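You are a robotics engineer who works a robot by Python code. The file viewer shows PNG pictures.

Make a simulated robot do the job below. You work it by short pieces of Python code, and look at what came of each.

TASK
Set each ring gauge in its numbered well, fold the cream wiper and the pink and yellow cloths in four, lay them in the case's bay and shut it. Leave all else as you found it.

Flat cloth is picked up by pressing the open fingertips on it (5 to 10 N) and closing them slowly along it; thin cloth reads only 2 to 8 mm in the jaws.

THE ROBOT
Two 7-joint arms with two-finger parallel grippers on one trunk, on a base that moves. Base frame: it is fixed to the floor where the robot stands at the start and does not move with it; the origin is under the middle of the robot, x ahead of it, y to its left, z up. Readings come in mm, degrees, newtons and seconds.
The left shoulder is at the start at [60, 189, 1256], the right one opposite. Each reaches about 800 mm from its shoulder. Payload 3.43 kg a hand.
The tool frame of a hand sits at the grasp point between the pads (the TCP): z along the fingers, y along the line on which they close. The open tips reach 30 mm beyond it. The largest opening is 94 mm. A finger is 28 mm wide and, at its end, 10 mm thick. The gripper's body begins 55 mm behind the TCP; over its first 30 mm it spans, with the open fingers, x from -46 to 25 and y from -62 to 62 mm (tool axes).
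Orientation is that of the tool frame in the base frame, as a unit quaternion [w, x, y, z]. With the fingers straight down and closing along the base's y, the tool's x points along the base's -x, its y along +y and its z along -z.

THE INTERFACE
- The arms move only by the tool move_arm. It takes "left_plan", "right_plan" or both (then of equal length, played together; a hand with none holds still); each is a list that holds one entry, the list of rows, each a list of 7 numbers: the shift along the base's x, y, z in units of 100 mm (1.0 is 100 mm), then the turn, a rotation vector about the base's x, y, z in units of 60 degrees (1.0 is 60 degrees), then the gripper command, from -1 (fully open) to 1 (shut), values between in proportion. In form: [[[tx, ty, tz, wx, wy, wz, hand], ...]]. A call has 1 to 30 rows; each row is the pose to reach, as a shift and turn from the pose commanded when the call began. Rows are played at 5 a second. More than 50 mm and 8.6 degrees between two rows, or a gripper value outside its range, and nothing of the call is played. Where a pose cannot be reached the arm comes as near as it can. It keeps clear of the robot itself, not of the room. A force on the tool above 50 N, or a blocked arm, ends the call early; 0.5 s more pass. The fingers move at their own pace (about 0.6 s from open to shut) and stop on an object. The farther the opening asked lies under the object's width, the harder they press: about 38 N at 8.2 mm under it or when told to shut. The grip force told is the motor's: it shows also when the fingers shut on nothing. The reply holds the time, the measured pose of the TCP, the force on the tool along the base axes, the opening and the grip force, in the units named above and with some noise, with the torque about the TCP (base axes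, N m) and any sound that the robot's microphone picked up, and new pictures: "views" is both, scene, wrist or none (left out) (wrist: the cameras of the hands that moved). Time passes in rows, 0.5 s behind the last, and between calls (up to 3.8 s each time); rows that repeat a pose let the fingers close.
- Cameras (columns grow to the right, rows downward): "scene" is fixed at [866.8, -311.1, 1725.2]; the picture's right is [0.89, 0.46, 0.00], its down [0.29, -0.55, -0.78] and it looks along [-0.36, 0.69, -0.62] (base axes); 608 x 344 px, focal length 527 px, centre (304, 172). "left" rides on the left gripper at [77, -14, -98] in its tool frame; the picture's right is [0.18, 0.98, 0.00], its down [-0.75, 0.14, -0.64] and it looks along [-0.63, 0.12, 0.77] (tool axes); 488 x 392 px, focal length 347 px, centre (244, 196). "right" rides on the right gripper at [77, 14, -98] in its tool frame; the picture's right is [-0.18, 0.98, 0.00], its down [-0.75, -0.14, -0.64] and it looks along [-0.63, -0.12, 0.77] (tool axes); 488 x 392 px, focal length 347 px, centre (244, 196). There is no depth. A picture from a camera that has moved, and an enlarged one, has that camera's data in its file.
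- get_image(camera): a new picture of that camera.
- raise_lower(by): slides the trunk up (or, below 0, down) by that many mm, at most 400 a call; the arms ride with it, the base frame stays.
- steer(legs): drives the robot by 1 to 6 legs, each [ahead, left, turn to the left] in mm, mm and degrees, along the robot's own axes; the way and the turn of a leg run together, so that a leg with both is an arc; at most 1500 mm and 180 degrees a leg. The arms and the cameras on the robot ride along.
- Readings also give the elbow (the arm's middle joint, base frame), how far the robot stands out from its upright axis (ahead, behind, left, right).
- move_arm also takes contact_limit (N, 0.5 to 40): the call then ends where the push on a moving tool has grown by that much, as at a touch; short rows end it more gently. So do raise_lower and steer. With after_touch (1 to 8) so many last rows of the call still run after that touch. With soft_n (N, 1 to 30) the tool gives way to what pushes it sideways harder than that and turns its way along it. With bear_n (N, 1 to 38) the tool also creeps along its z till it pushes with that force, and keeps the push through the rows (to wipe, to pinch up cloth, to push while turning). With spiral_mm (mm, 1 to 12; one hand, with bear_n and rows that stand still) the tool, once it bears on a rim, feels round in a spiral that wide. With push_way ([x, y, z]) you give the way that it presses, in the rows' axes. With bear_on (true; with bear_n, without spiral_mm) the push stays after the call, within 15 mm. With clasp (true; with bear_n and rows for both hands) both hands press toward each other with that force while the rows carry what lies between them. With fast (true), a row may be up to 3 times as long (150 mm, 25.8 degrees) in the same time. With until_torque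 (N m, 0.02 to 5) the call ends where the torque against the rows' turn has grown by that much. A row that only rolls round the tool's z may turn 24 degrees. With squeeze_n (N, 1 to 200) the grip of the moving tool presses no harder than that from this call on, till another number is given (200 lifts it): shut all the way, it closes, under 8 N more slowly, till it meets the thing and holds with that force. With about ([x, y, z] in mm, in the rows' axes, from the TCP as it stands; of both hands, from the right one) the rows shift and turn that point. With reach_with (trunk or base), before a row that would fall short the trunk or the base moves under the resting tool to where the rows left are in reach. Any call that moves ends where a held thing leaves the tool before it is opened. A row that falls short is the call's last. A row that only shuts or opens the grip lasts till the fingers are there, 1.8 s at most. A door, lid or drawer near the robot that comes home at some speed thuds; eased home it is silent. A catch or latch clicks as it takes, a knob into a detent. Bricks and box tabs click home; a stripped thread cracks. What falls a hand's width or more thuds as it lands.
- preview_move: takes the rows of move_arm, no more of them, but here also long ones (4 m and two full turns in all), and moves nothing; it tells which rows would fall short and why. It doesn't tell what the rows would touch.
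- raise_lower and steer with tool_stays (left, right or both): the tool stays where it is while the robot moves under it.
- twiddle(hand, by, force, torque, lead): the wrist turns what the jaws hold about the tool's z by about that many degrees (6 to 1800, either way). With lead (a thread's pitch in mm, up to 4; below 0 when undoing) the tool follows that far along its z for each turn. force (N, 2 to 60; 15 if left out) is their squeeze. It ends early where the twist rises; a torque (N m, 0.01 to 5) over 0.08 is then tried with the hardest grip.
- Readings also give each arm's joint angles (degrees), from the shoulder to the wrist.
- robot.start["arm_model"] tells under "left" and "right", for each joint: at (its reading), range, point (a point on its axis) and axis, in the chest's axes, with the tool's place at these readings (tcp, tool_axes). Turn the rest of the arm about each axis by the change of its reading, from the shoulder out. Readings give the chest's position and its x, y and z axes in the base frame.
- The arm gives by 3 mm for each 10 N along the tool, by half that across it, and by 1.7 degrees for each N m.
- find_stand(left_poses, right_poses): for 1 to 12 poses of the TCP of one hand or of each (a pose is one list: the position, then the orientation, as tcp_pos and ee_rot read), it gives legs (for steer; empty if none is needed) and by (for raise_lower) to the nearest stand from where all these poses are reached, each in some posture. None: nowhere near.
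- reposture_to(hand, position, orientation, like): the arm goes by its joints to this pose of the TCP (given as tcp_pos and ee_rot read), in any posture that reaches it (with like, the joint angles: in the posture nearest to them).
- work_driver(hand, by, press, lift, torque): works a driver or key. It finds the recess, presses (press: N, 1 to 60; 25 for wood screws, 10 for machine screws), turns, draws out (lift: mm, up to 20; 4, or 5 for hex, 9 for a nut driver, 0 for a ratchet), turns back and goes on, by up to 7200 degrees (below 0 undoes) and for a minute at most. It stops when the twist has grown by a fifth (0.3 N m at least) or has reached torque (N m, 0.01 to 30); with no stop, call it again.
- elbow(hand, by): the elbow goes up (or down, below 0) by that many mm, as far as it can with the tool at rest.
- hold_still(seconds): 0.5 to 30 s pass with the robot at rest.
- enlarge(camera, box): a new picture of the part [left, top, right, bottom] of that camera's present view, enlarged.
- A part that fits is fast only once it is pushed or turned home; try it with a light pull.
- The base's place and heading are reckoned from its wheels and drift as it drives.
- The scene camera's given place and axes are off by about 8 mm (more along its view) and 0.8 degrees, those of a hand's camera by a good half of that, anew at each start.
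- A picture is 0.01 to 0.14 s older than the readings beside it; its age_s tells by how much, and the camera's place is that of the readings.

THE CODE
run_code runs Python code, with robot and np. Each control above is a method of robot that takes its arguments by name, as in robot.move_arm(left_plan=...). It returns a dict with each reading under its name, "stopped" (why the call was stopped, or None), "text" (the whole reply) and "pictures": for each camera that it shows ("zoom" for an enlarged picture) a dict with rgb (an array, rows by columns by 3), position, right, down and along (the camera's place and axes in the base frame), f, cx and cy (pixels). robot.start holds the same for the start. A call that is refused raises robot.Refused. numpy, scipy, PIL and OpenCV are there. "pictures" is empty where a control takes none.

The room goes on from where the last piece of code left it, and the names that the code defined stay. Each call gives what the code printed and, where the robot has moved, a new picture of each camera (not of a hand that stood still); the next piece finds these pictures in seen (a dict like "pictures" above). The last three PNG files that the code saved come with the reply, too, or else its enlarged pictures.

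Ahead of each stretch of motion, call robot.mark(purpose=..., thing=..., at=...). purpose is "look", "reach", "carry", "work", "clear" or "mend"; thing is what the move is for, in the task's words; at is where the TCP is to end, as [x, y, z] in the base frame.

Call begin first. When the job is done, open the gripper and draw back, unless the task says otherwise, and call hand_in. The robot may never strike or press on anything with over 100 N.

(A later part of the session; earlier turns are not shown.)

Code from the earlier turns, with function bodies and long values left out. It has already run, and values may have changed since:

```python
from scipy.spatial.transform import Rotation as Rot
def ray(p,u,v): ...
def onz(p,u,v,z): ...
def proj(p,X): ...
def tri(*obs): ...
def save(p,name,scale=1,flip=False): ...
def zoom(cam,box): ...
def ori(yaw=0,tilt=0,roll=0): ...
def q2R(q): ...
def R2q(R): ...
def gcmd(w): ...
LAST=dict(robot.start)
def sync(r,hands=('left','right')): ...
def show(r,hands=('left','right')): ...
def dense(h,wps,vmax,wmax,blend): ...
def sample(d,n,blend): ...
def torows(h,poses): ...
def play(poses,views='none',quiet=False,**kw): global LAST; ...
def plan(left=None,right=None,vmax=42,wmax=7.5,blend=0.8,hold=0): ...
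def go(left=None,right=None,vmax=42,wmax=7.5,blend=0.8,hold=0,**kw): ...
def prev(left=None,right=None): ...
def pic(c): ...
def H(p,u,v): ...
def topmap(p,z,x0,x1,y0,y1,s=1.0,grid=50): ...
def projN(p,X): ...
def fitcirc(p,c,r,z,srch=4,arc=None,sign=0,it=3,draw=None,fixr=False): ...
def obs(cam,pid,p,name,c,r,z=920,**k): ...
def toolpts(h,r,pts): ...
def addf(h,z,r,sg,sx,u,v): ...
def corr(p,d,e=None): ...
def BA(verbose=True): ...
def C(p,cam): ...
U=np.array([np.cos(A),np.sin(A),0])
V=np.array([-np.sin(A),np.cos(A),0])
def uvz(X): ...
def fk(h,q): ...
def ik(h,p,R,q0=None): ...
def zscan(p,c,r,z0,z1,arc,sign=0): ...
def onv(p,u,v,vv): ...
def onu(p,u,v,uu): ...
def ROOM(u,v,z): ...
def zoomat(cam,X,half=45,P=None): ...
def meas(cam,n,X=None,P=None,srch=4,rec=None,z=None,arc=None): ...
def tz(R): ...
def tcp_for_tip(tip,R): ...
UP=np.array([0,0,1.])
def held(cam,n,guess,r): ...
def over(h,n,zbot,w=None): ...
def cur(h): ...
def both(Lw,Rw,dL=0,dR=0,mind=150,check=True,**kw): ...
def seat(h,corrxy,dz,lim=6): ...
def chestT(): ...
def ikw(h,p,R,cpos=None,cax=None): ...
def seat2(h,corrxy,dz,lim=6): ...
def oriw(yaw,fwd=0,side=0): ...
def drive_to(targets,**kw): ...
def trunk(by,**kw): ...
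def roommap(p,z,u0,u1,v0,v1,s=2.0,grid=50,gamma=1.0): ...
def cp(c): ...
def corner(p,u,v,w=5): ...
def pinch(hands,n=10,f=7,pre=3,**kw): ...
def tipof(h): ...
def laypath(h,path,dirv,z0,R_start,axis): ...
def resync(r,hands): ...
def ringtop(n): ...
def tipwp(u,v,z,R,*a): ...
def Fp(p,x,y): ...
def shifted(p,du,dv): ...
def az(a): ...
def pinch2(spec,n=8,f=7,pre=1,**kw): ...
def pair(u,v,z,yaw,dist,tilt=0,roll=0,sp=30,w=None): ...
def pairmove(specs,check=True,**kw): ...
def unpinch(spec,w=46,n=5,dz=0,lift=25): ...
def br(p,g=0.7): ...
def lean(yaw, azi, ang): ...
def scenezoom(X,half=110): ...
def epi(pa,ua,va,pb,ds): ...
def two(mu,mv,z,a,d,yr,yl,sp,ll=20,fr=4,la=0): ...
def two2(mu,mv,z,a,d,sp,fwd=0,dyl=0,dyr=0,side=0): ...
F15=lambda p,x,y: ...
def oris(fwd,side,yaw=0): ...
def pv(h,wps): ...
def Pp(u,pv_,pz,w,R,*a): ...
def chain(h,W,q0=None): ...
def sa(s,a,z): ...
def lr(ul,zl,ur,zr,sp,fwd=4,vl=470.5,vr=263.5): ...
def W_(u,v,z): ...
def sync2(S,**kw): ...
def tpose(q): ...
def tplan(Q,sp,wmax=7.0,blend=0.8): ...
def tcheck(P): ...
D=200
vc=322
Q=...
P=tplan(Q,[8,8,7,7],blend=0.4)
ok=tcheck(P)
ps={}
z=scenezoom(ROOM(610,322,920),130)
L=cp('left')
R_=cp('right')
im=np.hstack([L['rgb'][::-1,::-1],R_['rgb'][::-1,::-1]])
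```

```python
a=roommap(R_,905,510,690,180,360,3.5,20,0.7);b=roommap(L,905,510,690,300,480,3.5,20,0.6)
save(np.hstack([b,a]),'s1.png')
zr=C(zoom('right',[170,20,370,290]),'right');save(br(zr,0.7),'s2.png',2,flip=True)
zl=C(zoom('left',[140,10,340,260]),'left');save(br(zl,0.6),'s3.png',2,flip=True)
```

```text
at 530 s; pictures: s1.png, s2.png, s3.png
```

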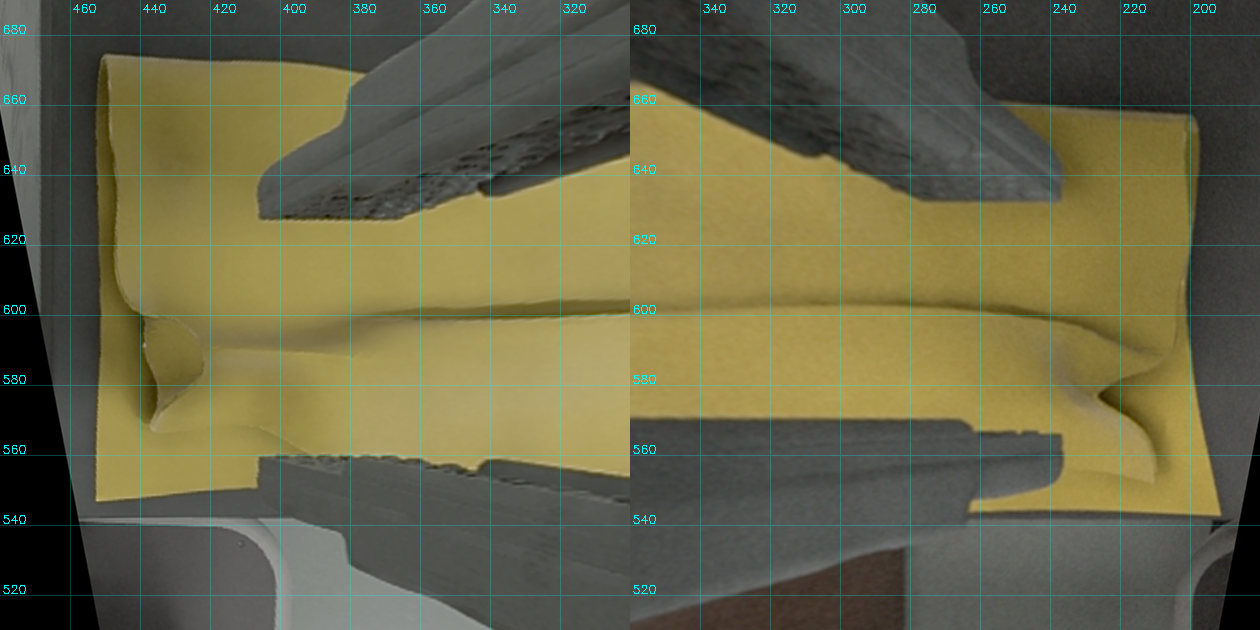

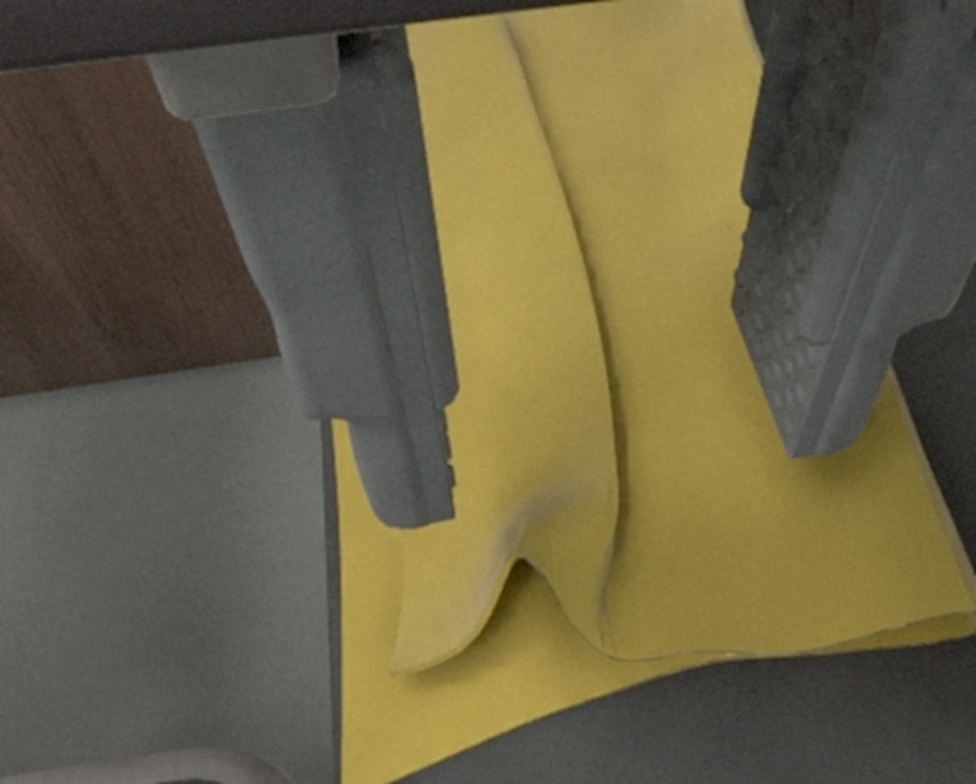

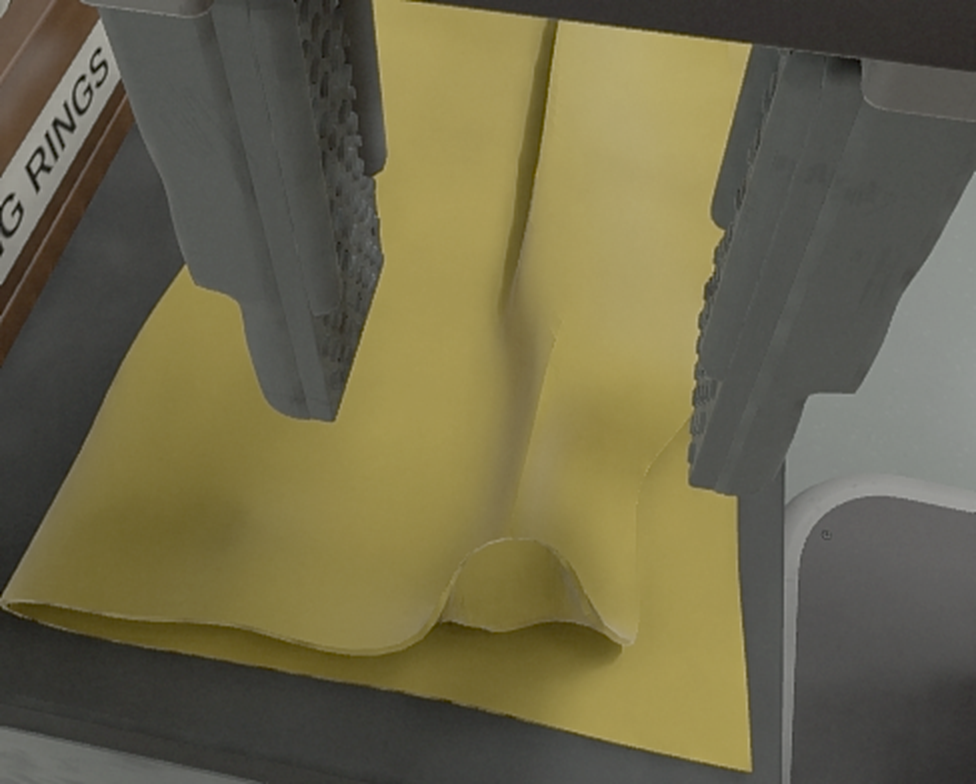

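```python
RR=oriw(90,0,0)
Rw=[(tcp_for_tip(ROOM(593.5,270,955),RR),RR,32,24),(tcp_for_tip(ROOM(593.5,318,930),RR),RR,27,22),(tcp_for_tip(ROOM(593.5,320,906),RR),RR,27,10)]
RL=oriw(-40,0,0)
Lw=[(tcp_for_tip(ROOM(592,505,1000),RL),RL,60,26)]
robot.mark(purpose='reach',thing='yellow cloth',at=[float(x) for x in Rw[-1][0]])
r=both(Lw,Rw,mind=150)
R_=cp('right');L=cp('left')
im=np.hstack([L['rgb'][::-1,::-1],R_['rgb'][::-1,::-1]]);save(br(dict(rgb=im),0.7),'s3.png',1.5)
```

```text
gap [196, 186, 176, 169, 162, 163, 172, 181, 185]
t 531.9 stopped: None
  left [490.0, 604.2, 1030.4] [0.002, 0.257, 0.966, -0.004] F [0.1, 0.3, 0.3] w 60.7 g 0.1 J [17.2, 31.0, 7.0, 119.0, 1.1, 23.0, -56.2] E [363.9, 546.0, 1471.9]
  right [524.5, 423.3, 935.7] [-0.003, 0.769, -0.639, -0.005] F [-0.6, -0.4, 1.3] w 26.4 g 0.0 J [-40.7, 46.1, 27.1, 75.6, 1.1, 30.9, -52.6] E [412.1, 292.1, 1355.1]
  > left joints allow a turn about the tool's z of: [110.0, -230.0]
  > right joints allow a turn about the tool's z of: [220.0, -120.0]
at 532 s; pictures: scene, right, left, s3.png
```

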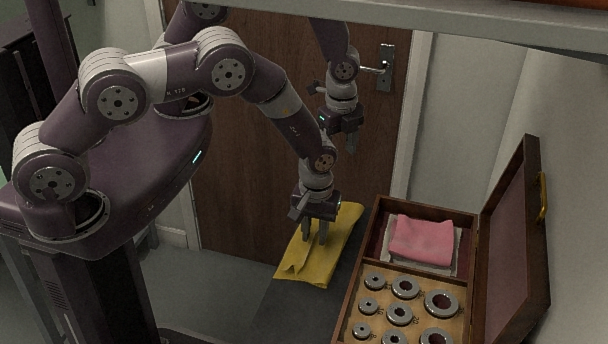

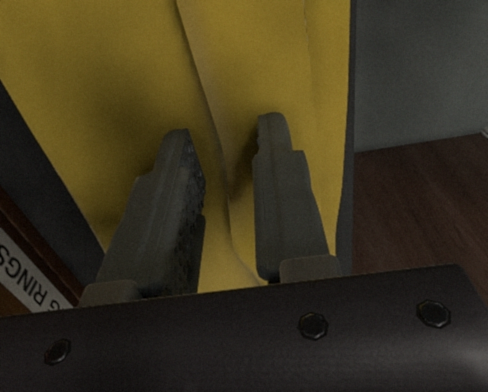

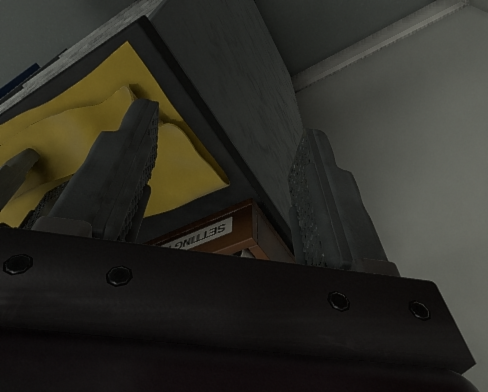

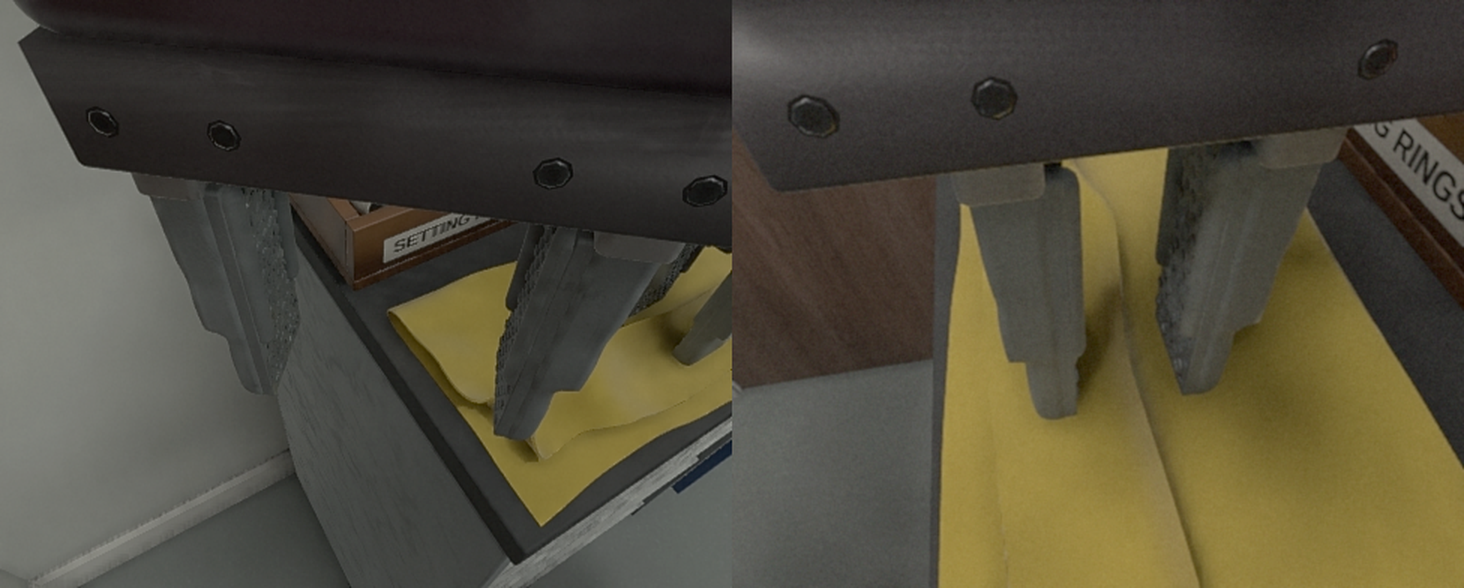

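```python
p,R,w=cur('right');n=5
ps=[(p-U*10*(i+1)/n,R,w+20*(i+1)/n) for i in range(n)]
robot.mark(purpose='work',thing='yellow cloth',at=[float(x) for x in ps[-1][0]])
r=play({'right':ps},bear_n=3)
R_=cp('right');L=cp('left')
im=np.hstack([L['rgb'][::-1,::-1],R_['rgb'][::-1,::-1]]);save(br(dict(rgb=im),0.7),'s3.png',1.5)
z=scenezoom(ROOM(610,322,920),130);save(br(z,0.7),'s1.png',2)
```

```text
t 533.4 stopped: None
  right [514.4, 421.3, 935.7] [-0.003, 0.769, -0.639, -0.004] F [0.4, -0.5, 2.5] w 46.9 g 0.1 J [-41.6, 44.7, 28.1, 77.4, 1.0, 29.4, -51.6] E [407.0, 291.9, 1359.1]
  > right joints allow a turn about the tool's z of: [220.0, -120.0]
at 533 s; pictures: scene, right, s3.png, s1.png
```

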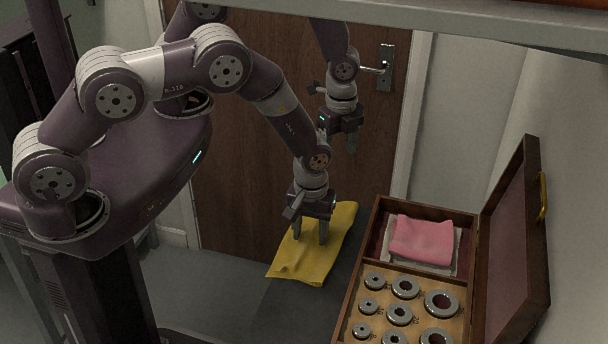

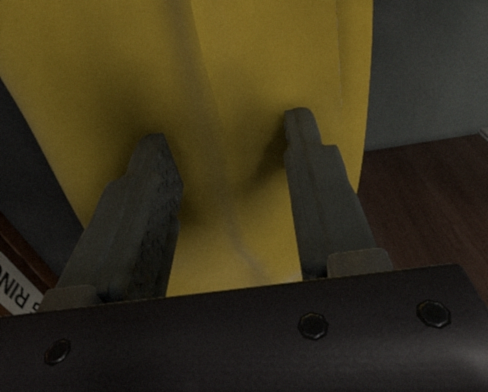

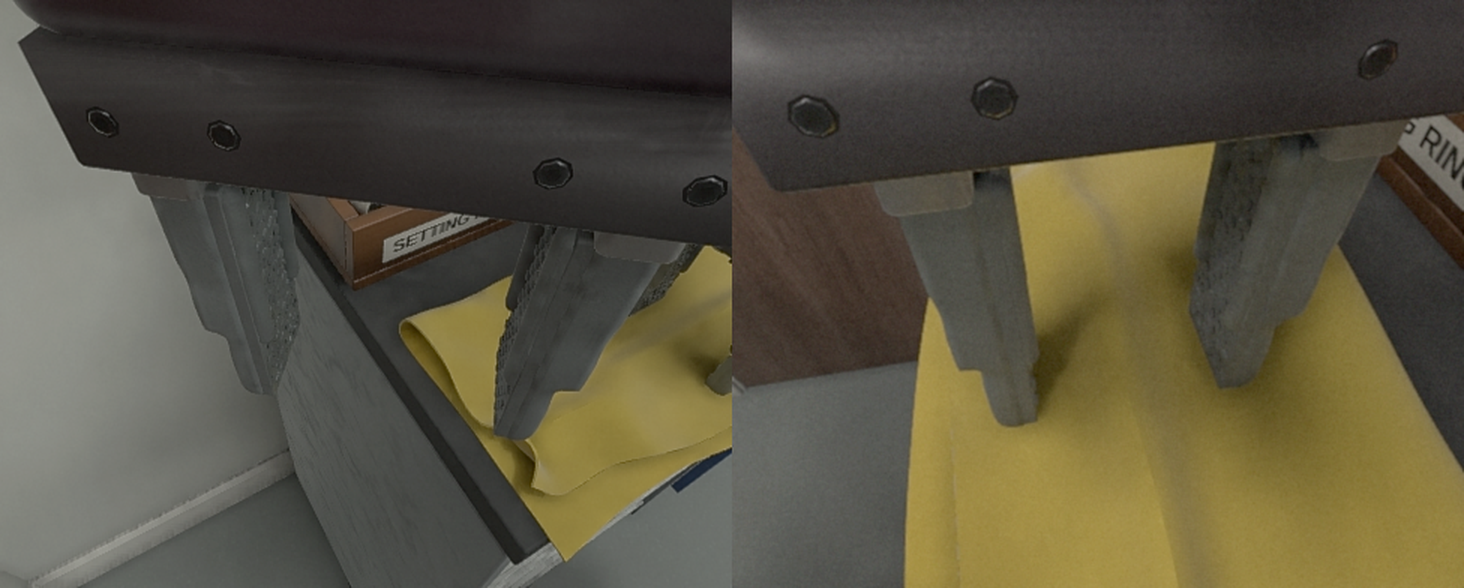

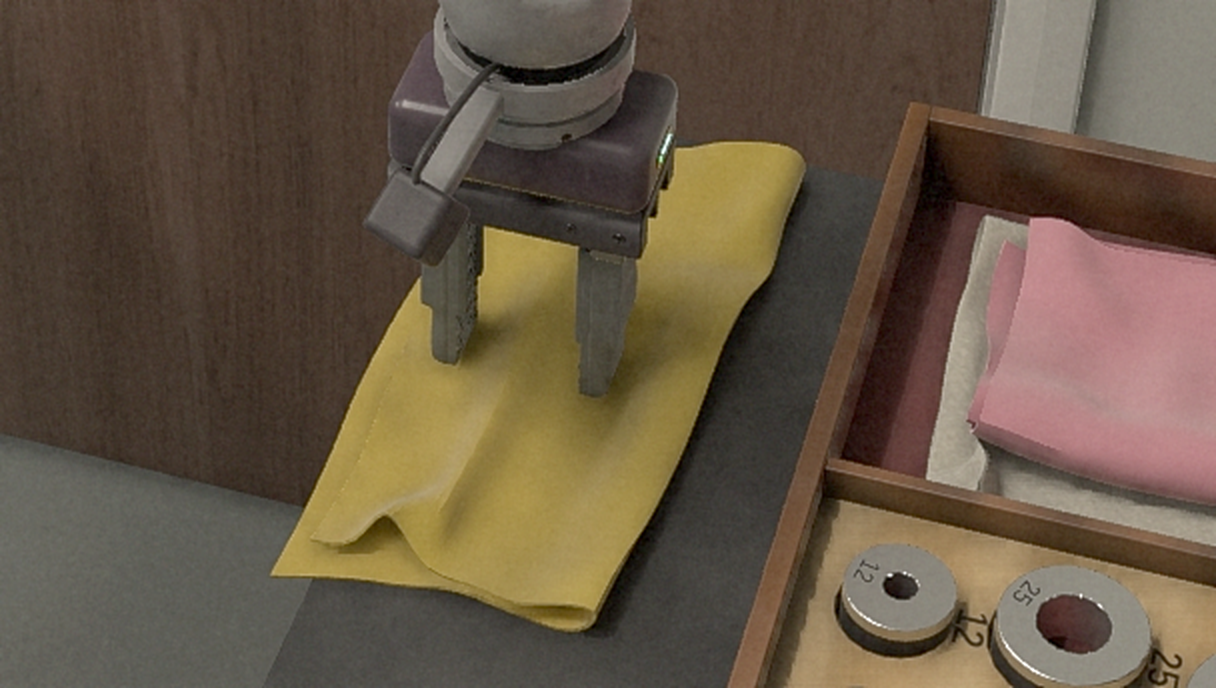

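```python
RR=oriw(90,0,0)
Rw=[(tcp_for_tip(ROOM(583.5,319,935),RR),RR,47,16),(tcp_for_tip(ROOM(565,230,985),oriw(78,0,0)),oriw(78,0,0),50,36),(tcp_for_tip(ROOM(500,20,1030),oriw(35,0,0)),oriw(35,0,0),50,40)]
RL=oriw(0,0,0)
Lw=[(tcp_for_tip(ROOM(590,400,985),oriw(-12,0,0)),oriw(-12,0,0),54,30),(tcp_for_tip(ROOM(588,326,950),RL),RL,52,24)]
robot.mark(purpose='reach',thing='yellow cloth',at=[float(x) for x in Lw[-1][0]])
r=both(Lw,Rw,dL=3,mind=170)
L=cp('left')
z=scenezoom(ROOM(600,322,920),130);save(br(z,0.7),'s1.png',2)
save(roommap(z,903,500,720,170,480,2.5,20,0.7),'s2.png')
save(roommap(L,904,500,720,170,480,2.5,20,0.7),'s3.png')
```

```text
gap [185, 186, 200, 220, 227, 235, 246, 260, 277, 295, 312, 318]
t 536.8 stopped: None
  left [518.9, 425.2, 980.4] [-0.001, -0.092, 0.996, -0.001] F [0.2, 0.2, 0.4] w 51.7 g 0.0 J [-13.4, 37.0, 11.6, 116.2, 0.5, 15.2, 15.3] E [414.0, 435.1, 1438.0]
  right [488.4, 110.4, 1058.9] [0.003, -0.388, 0.922, 0.0] F [-0.6, 0.0, -0.3] w 49.9 g 0.1 J [2.2, -0.1, 35.5, 121.7, 0.3, 22.5, -40.0] E [349.9, 95.9, 1499.9]
  > left joints allow a turn about the tool's z of: [190.0, -160.0]
  > right joints allow a turn about the tool's z of: [210.0, -130.0]
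at 537 s; pictures: scene, right, left, s1.png, s2.png, s3.png
```

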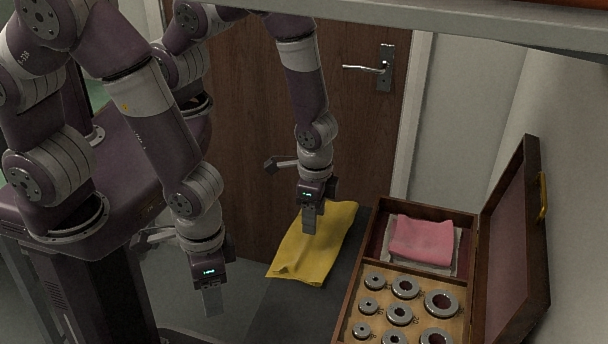

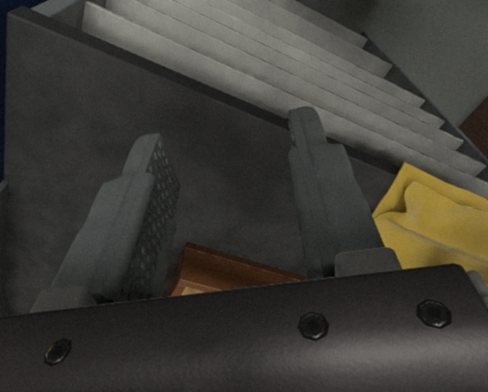

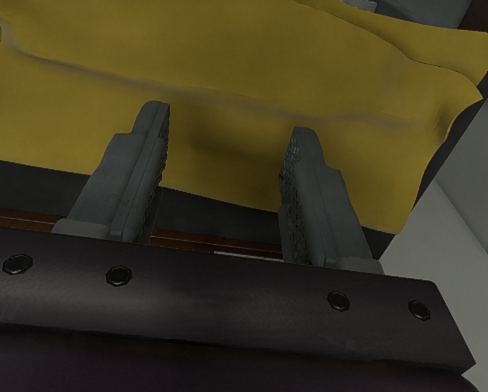

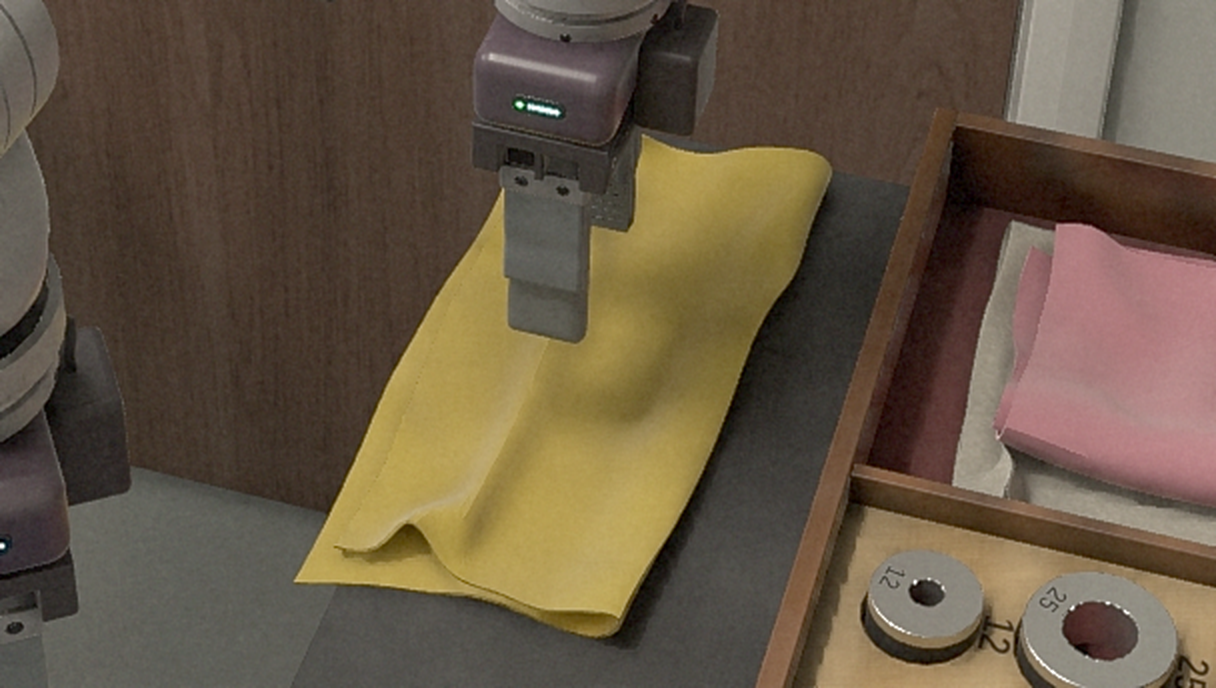

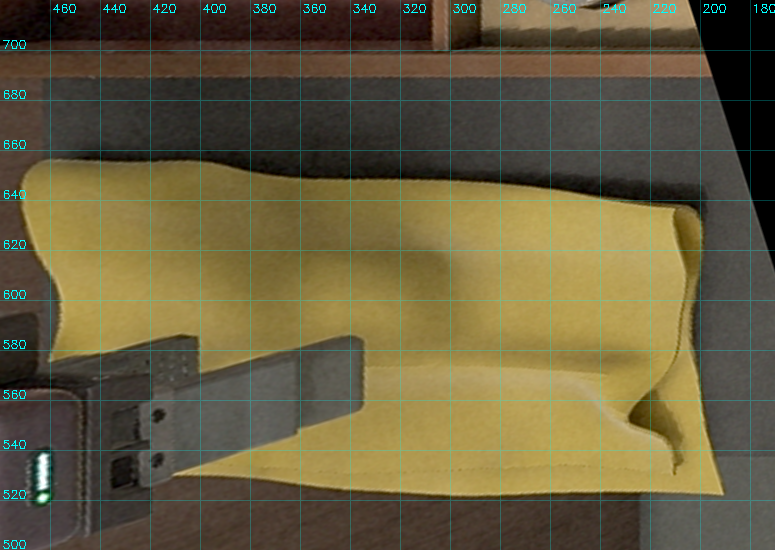

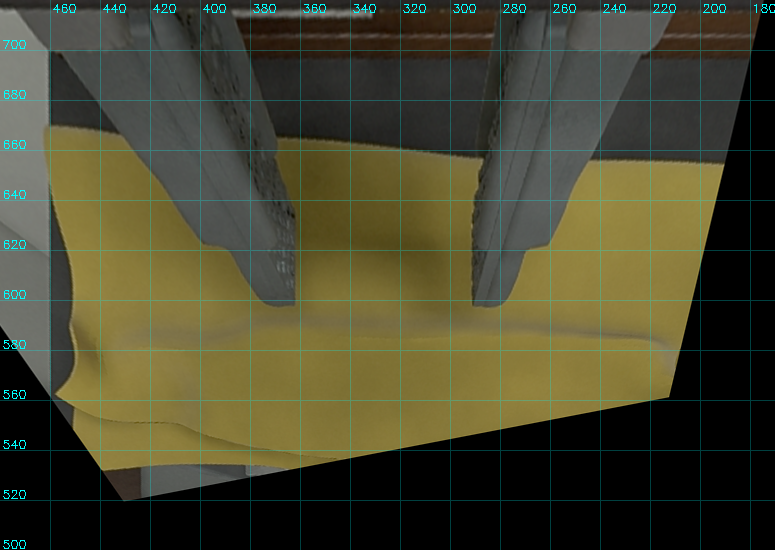

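```python
RL=oriw(-3,0,0)
Lw=[(tcp_for_tip(ROOM(595,326,920),RL),RL,52,18),(tcp_for_tip(ROOM(596,326,906),RL),RL,52,9)]
robot.mark(purpose='reach',thing='yellow cloth',at=[float(x) for x in Lw[-1][0]])
r=go(left=Lw)
p,R,w=cur('left')
r=play({'left':[(p,R,w)]*3},bear_n=8)
print(uvz(tipof('left')))
if r['left_ft_force'][2]>5:
    r=pinch2({'left':np.zeros(3)},n=10,f=8,pre=0,squeeze_n=14)
L=cp('left');save(br(L,0.6),'s2.png',2,flip=True)
z=scenezoom(ROOM(600,322,920),130);save(br(z,0.7),'s1.png',2)
```

```text
t 538.2 stopped: None
  left [527.2, 427.3, 936.5] [0.0, -0.064, 0.998, -0.004] F [-0.1, 0.2, 0.4] w 51.7 g 0.0 J [-12.8, 44.3, 13.6, 111.1, 2.1, 10.9, 9.8] E [440.0, 436.2, 1401.0]
  > left joints allow a turn about the tool's z of: [180.0, -160.0]
t 539.3 stopped: None
  left [527.1, 427.5, 933.8] [0.001, -0.064, 0.998, -0.001] F [-1.3, -0.7, 8.6] w 51.7 g 0.0 J [-12.9, 44.8, 13.7, 110.7, 0.5, 10.7, 11.5] E [441.0, 435.0, 1398.0]
  > left joints allow a turn about the tool's z of: [180.0, -160.0]
[596.23 324.22 903.8 ]
t 543.3 stopped: None
  left [527.5, 427.0, 933.8] [0.003, -0.062, 0.998, 0.0] F [-0.1, -0.3, 8.5] w 10.8 g 12.9 J [-13.0, 44.7, 13.8, 110.7, -0.1, 10.4, 12.0] E [441.0, 435.0, 1399.1]
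  > left joints allow a turn about the tool's z of: [180.0, -160.0]
at 543 s; pictures: scene, left, s2.png, s1.png
```

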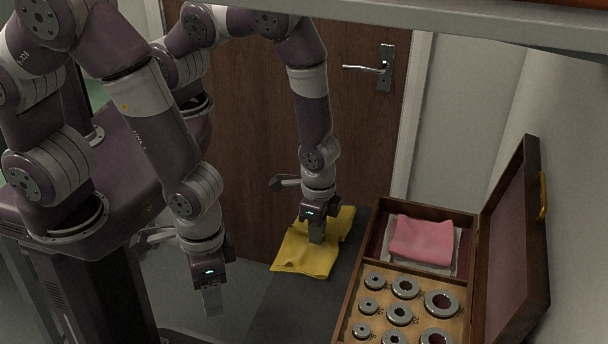

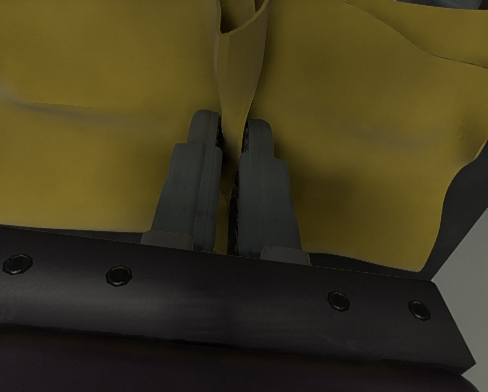

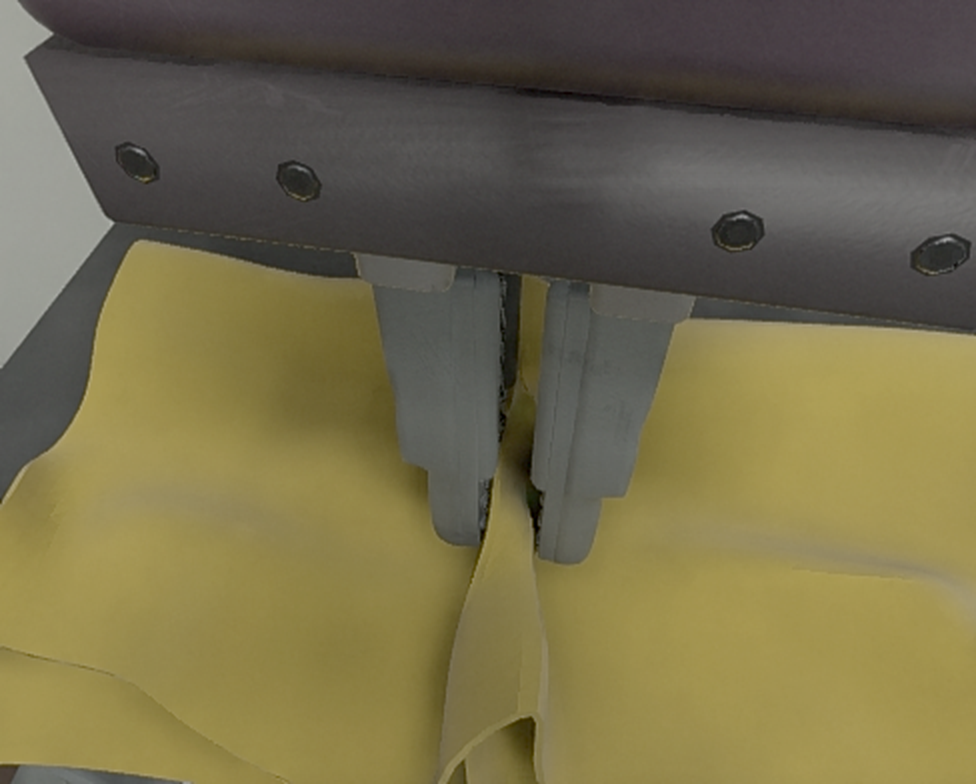

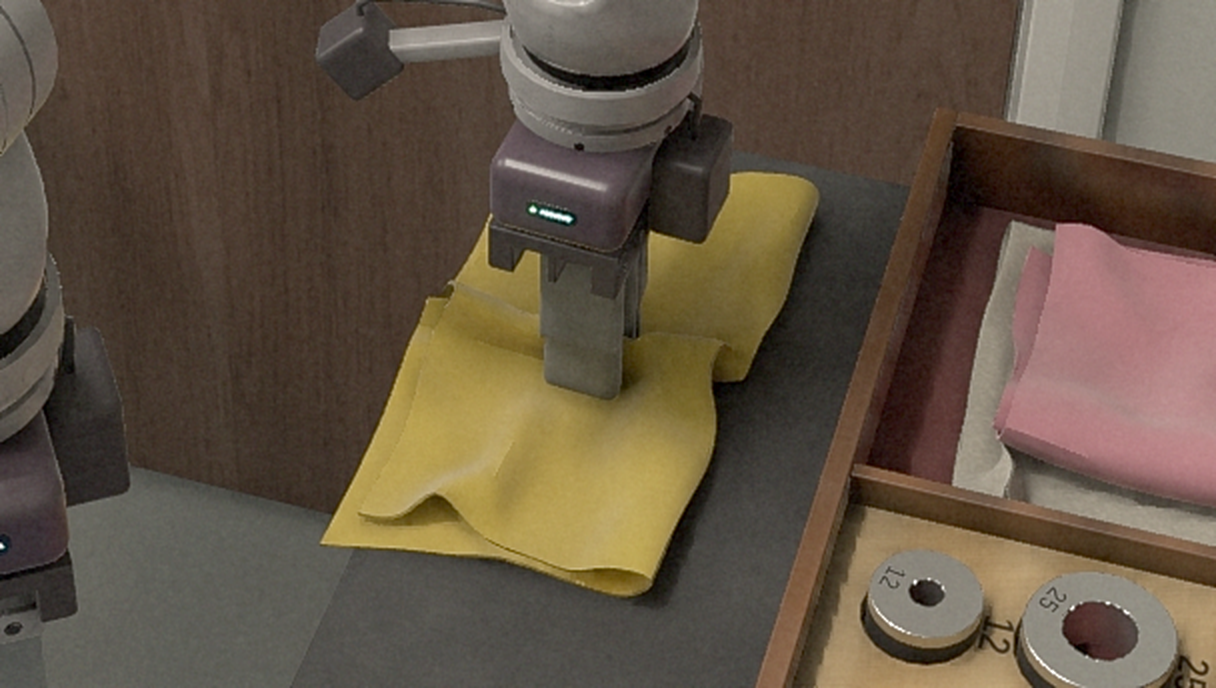

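```python
p,R,w=cur('left')
robot.mark(purpose='work',thing='yellow cloth',at=[float(x) for x in p+UP*50])
r=play({'left':[(p+UP*k,R,0) for k in (2,4,9,18,30,42,50)]})
resync(r,['left'])
L=cp('left');save(br(L,0.6),'s2.png',2,flip=True)
z=scenezoom(ROOM(600,322,920),130);save(br(z,0.7),'s1.png',2)
R_=cp('right');save(br(R_,0.6),'s3.png',2,flip=True)
```

```text
t 545.2 stopped: None
  left [526.5, 426.9, 980.9] [0.003, -0.061, 0.998, 0.0] F [0.2, 0.3, 0.1] w 8.4 g 12.6 J [-13.1, 37.2, 11.9, 114.5, -0.3, 16.1, 12.4] E [414.9, 435.8, 1435.9]
  > left joints allow a turn about the tool's z of: [180.0, -160.0]
at 545 s; pictures: scene, left, s2.png, s1.png, s3.png
```

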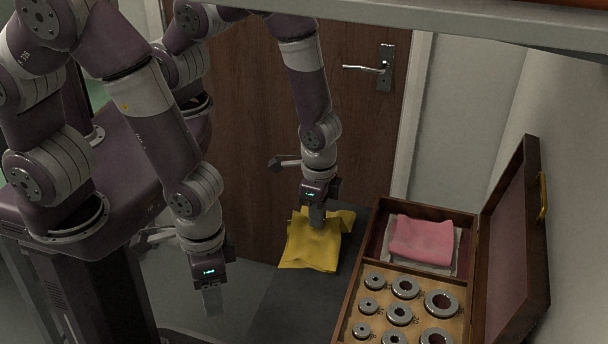

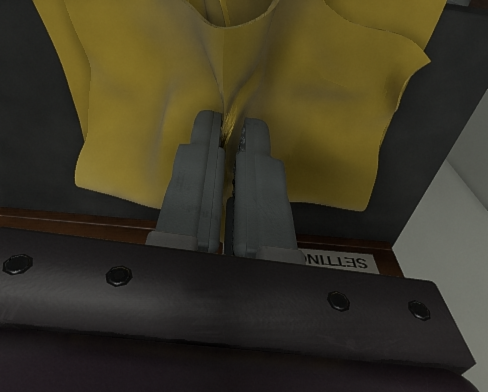

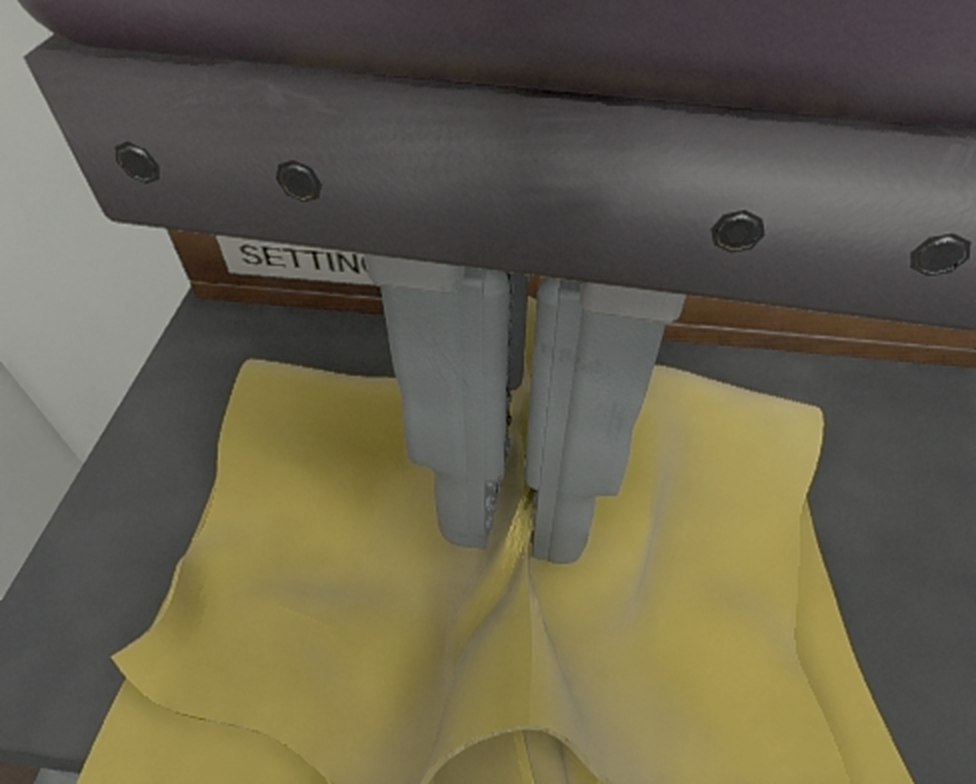

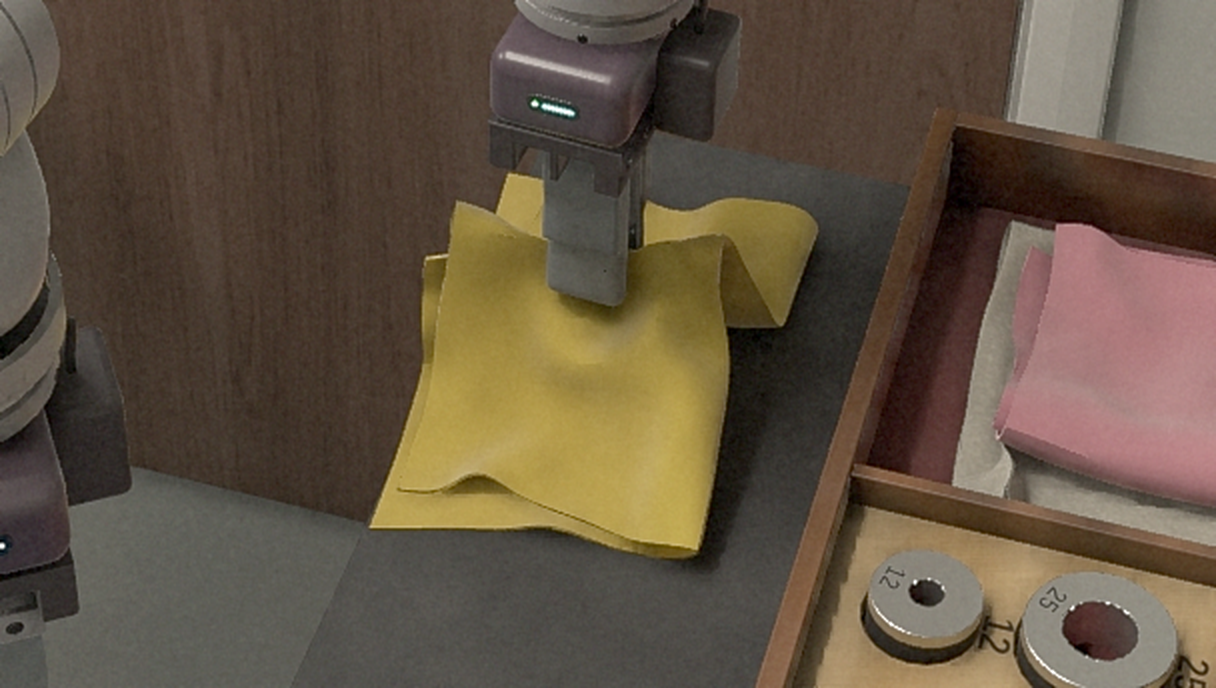

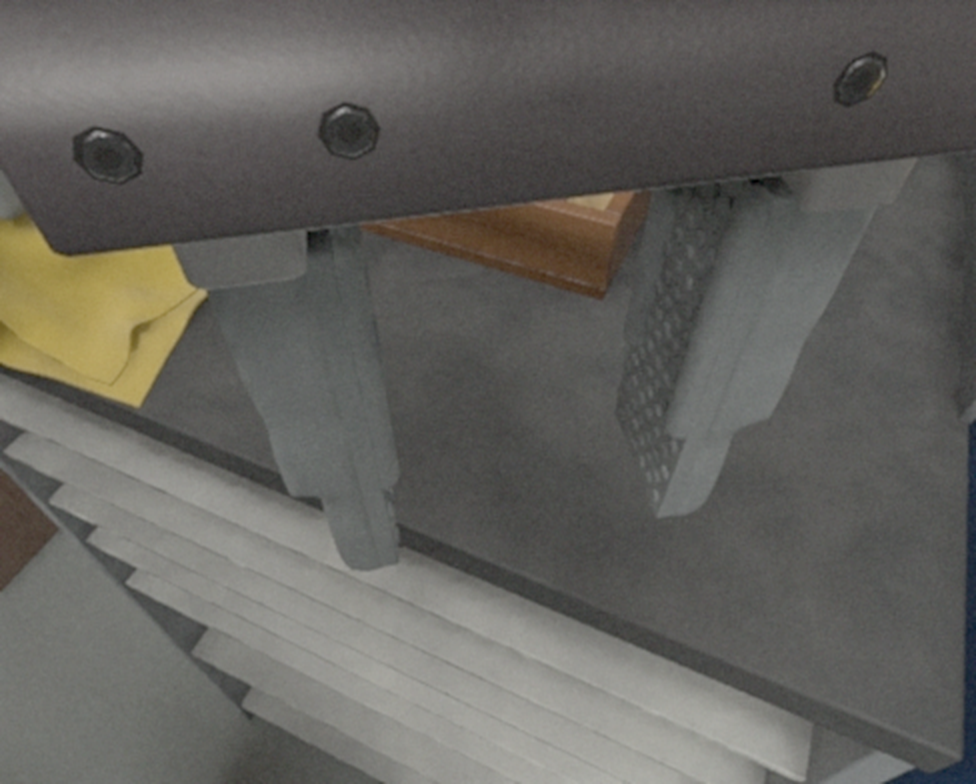

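```python
RL=oriw(0,0,0)
Lw=[tipwp(597,324,1010,oriw(-2,0,0),22),tipwp(625,305,1066,RL,26),tipwp(738,240,1075,RL,28)]
print(chain('left',Lw));t=prev(Lw,None)['text']
assert 'every row is in reach' in t
robot.mark(purpose='carry',thing='yellow cloth',at=[float(x) for x in Lw[-1][0]])
r=go(left=Lw)
print('elbow',uvz(np.array(r['left_elbow'])),uvz(np.array(r['right_elbow'])))
L=cp('left');save(br(L,0.6),'s2.png',2,flip=True)
z=scenezoom(ROOM(740,270,1010),130);save(br(z,0.7),'s1.png',2)
R_=cp('right');save(br(R_,0.6),'s3.png',2,flip=True)
```

```text
[([-13, 30, 8, 117, 0, 25, 13], np.float64(0.0)), ([-14, 28, 3, 110, 0, 39, 17], np.float64(0.0)), ([-18, 52, -12, 83, 0, 54, 20], np.float64(9.1))]
left hand would fall short: row 3 (row 3: joint 6 at its end (1 is at the shoulder); short by 22.0 mm and 0.0 degrees; the last pose is in reach with the trunk moved by 50.0 mm; with reach_with the robot looks for a place from which the rows are in reach)
Traceback (most recent call last):
  File "code200", line 4, in <module>
    assert 'every row is in reach' in t
           ^^^^^^^^^^^^^^^^^^^^^^^^^^^^
AssertionError
at 545 s; pictures: scene
```

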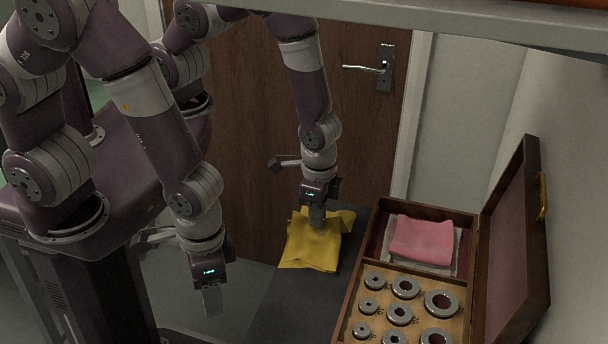

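```python
path=[(240,1072,-8),(285,1040,-12),(335,1030,-20),(372,1002,-32),(395,968,-44),(399,955,-48)]
for du,dv,fw in [(67,0,0),(67,0,4),(67,0,7),(67,-40,0),(67,-40,4)]:
    W=[tipwp(810-du,v-dv,zz,oris(fw,s)) for v,zz,s in path]
    print(du,dv,fw,[(q[3],q[5],float(e)) for q,e in chain('left',W)])
print(oris(0,-45).apply([0,0,1])@V)
```

```text
67 0 0 [(82, 54, 2.3), (87, 49, 0.0), (88, 49, 0.0), (89, 54, 2.0), (90, 54, 23.7), (90, 54, 32.3)]
67 0 4 [(82, 49, 0.0), (87, 42, 0.0), (88, 43, 0.0), (84, 50, 0.0), (91, 54, 13.6), (91, 54, 22.8)]
67 0 7 [(86, 43, 0.0), (90, 37, 0.0), (91, 39, 0.0), (87, 46, 0.0), (92, 54, 6.4), (92, 54, 16.1)]
67 -40 0 [(85, 54, 0.0), (88, 49, 0.0), (88, 51, 0.0), (89, 54, 8.9), (89, 54, 32.1), (89, 54, 40.8)]
67 -40 4 [(85, 47, 0.0), (88, 43, 0.0), (88, 45, 0.0), (82, 53, 0.0), (90, 54, 22.2), (90, 54, 31.5)]
-0.7071067811865477
at 545 s; pictures: none, as the robot has not moved
```

```python
def chainE(h,W,q0=None):
    cpos,ca=chestT(); q=np.array(LAST[h+'_joint angles']) if q0 is None else q0; out=[]
    for w in W:
        Rl=Rot.from_matrix(ca)*w[1]; pl_=ca@(np.array(w[0])-cpos)
        q,e=ik(h,pl_,Rl,q); E=fk(h,q)[2]
        out.append((np.round(q).astype(int).tolist(),round(float(e),1),E))
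    return out
for du,dv,fw,k in [(67,60,3,1),(67,100,3,1),(67,60,5,.8),(67,0,5,.7),(67,0,7,.8),(67,40,6,.9)]:
    W=[tipwp(810-du,v-dv,zz,oris(fw,s*k)) for v,zz,s in path]
    print(du,dv,fw,k,[(q[3],q[5],float(e)) for q,e in chain('left',W)])
```

```text
67 60 3 1 [(74, 53, 0.0), (81, 45, 0.0), (85, 43, 0.0), (84, 47, 0.0), (91, 54, 4.5), (91, 54, 13.4)]
67 100 3 1 [(73, 54, 4.0), (81, 46, 0.0), (88, 42, 0.0), (89, 45, 0.0), (84, 53, 0.0), (91, 54, 6.3)]
67 60 5 0.8 [(76, 51, 0.0), (83, 42, 0.0), (87, 39, 0.0), (87, 41, 0.0), (82, 47, 0.0), (80, 49, 0.0)]
67 0 5 0.7 [(83, 48, 0.0), (87, 41, 0.0), (89, 40, 0.0), (87, 42, 0.0), (82, 47, 0.0), (80, 49, 0.0)]
67 0 7 0.8 [(85, 44, 0.0), (89, 38, 0.0), (91, 37, 0.0), (88, 42, 0.0), (82, 49, 0.0), (80, 52, 0.0)]
67 40 6 0.9 [(80, 47, 0.0), (86, 40, 0.0), (89, 38, 0.0), (87, 43, 0.0), (81, 51, 0.0), (79, 54, 0.0)]
at 545 s; pictures: none, as the robot has not moved
```

```python
Lw=[tipwp(597,324,1010,oriw(-2,0,0),22),tipwp(625,305,1066,oris(2,-2),26),tipwp(742,240,1074,oris(5,-6),28)]
t=prev(Lw,None)['text']
assert 'every row is in reach' in t
robot.mark(purpose='carry',thing='yellow cloth',at=[float(x) for x in Lw[-1][0]+67*U])
r=go(left=Lw)
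print('elbow',uvz(np.array(r['left_elbow'])),uvz(np.array(r['right_elbow'])))
x,y,hd=LAST['robot x, y, heading'];print(uvz(np.array([x,y,0])),hd)
print([l for l in r['text'].split('\n') if 'stands out' in l])
L=cp('left');save(br(L,0.6),'s2.png',2,flip=True)
z=scenezoom(ROOM(740,270,1010),130);save(br(z,0.7),'s1.png',2)
```

```text
every row is in reach
t 548.7 stopped: None
  left [683.2, 374.5, 1103.3] [0.046, -0.093, 0.993, -0.05] F [0.0, 0.2, -0.1] w 8.4 g 13.5 J [-15.7, 45.6, -2.7, 82.4, 5.9, 48.3, 14.5] E [421.9, 425.1, 1436.0]
  > left joints allow a turn about the tool's z of: [180.0, -150.0]
elbow [ 492.3  341.1 1436. ] [ 361.62   30.51 1500.9 ]
[188.42 232.46   0.  ] 8.2
['stands out: [590.0, 260.0, 270.0, 260.0]']
at 549 s; pictures: scene, left, s2.png, s1.png
```

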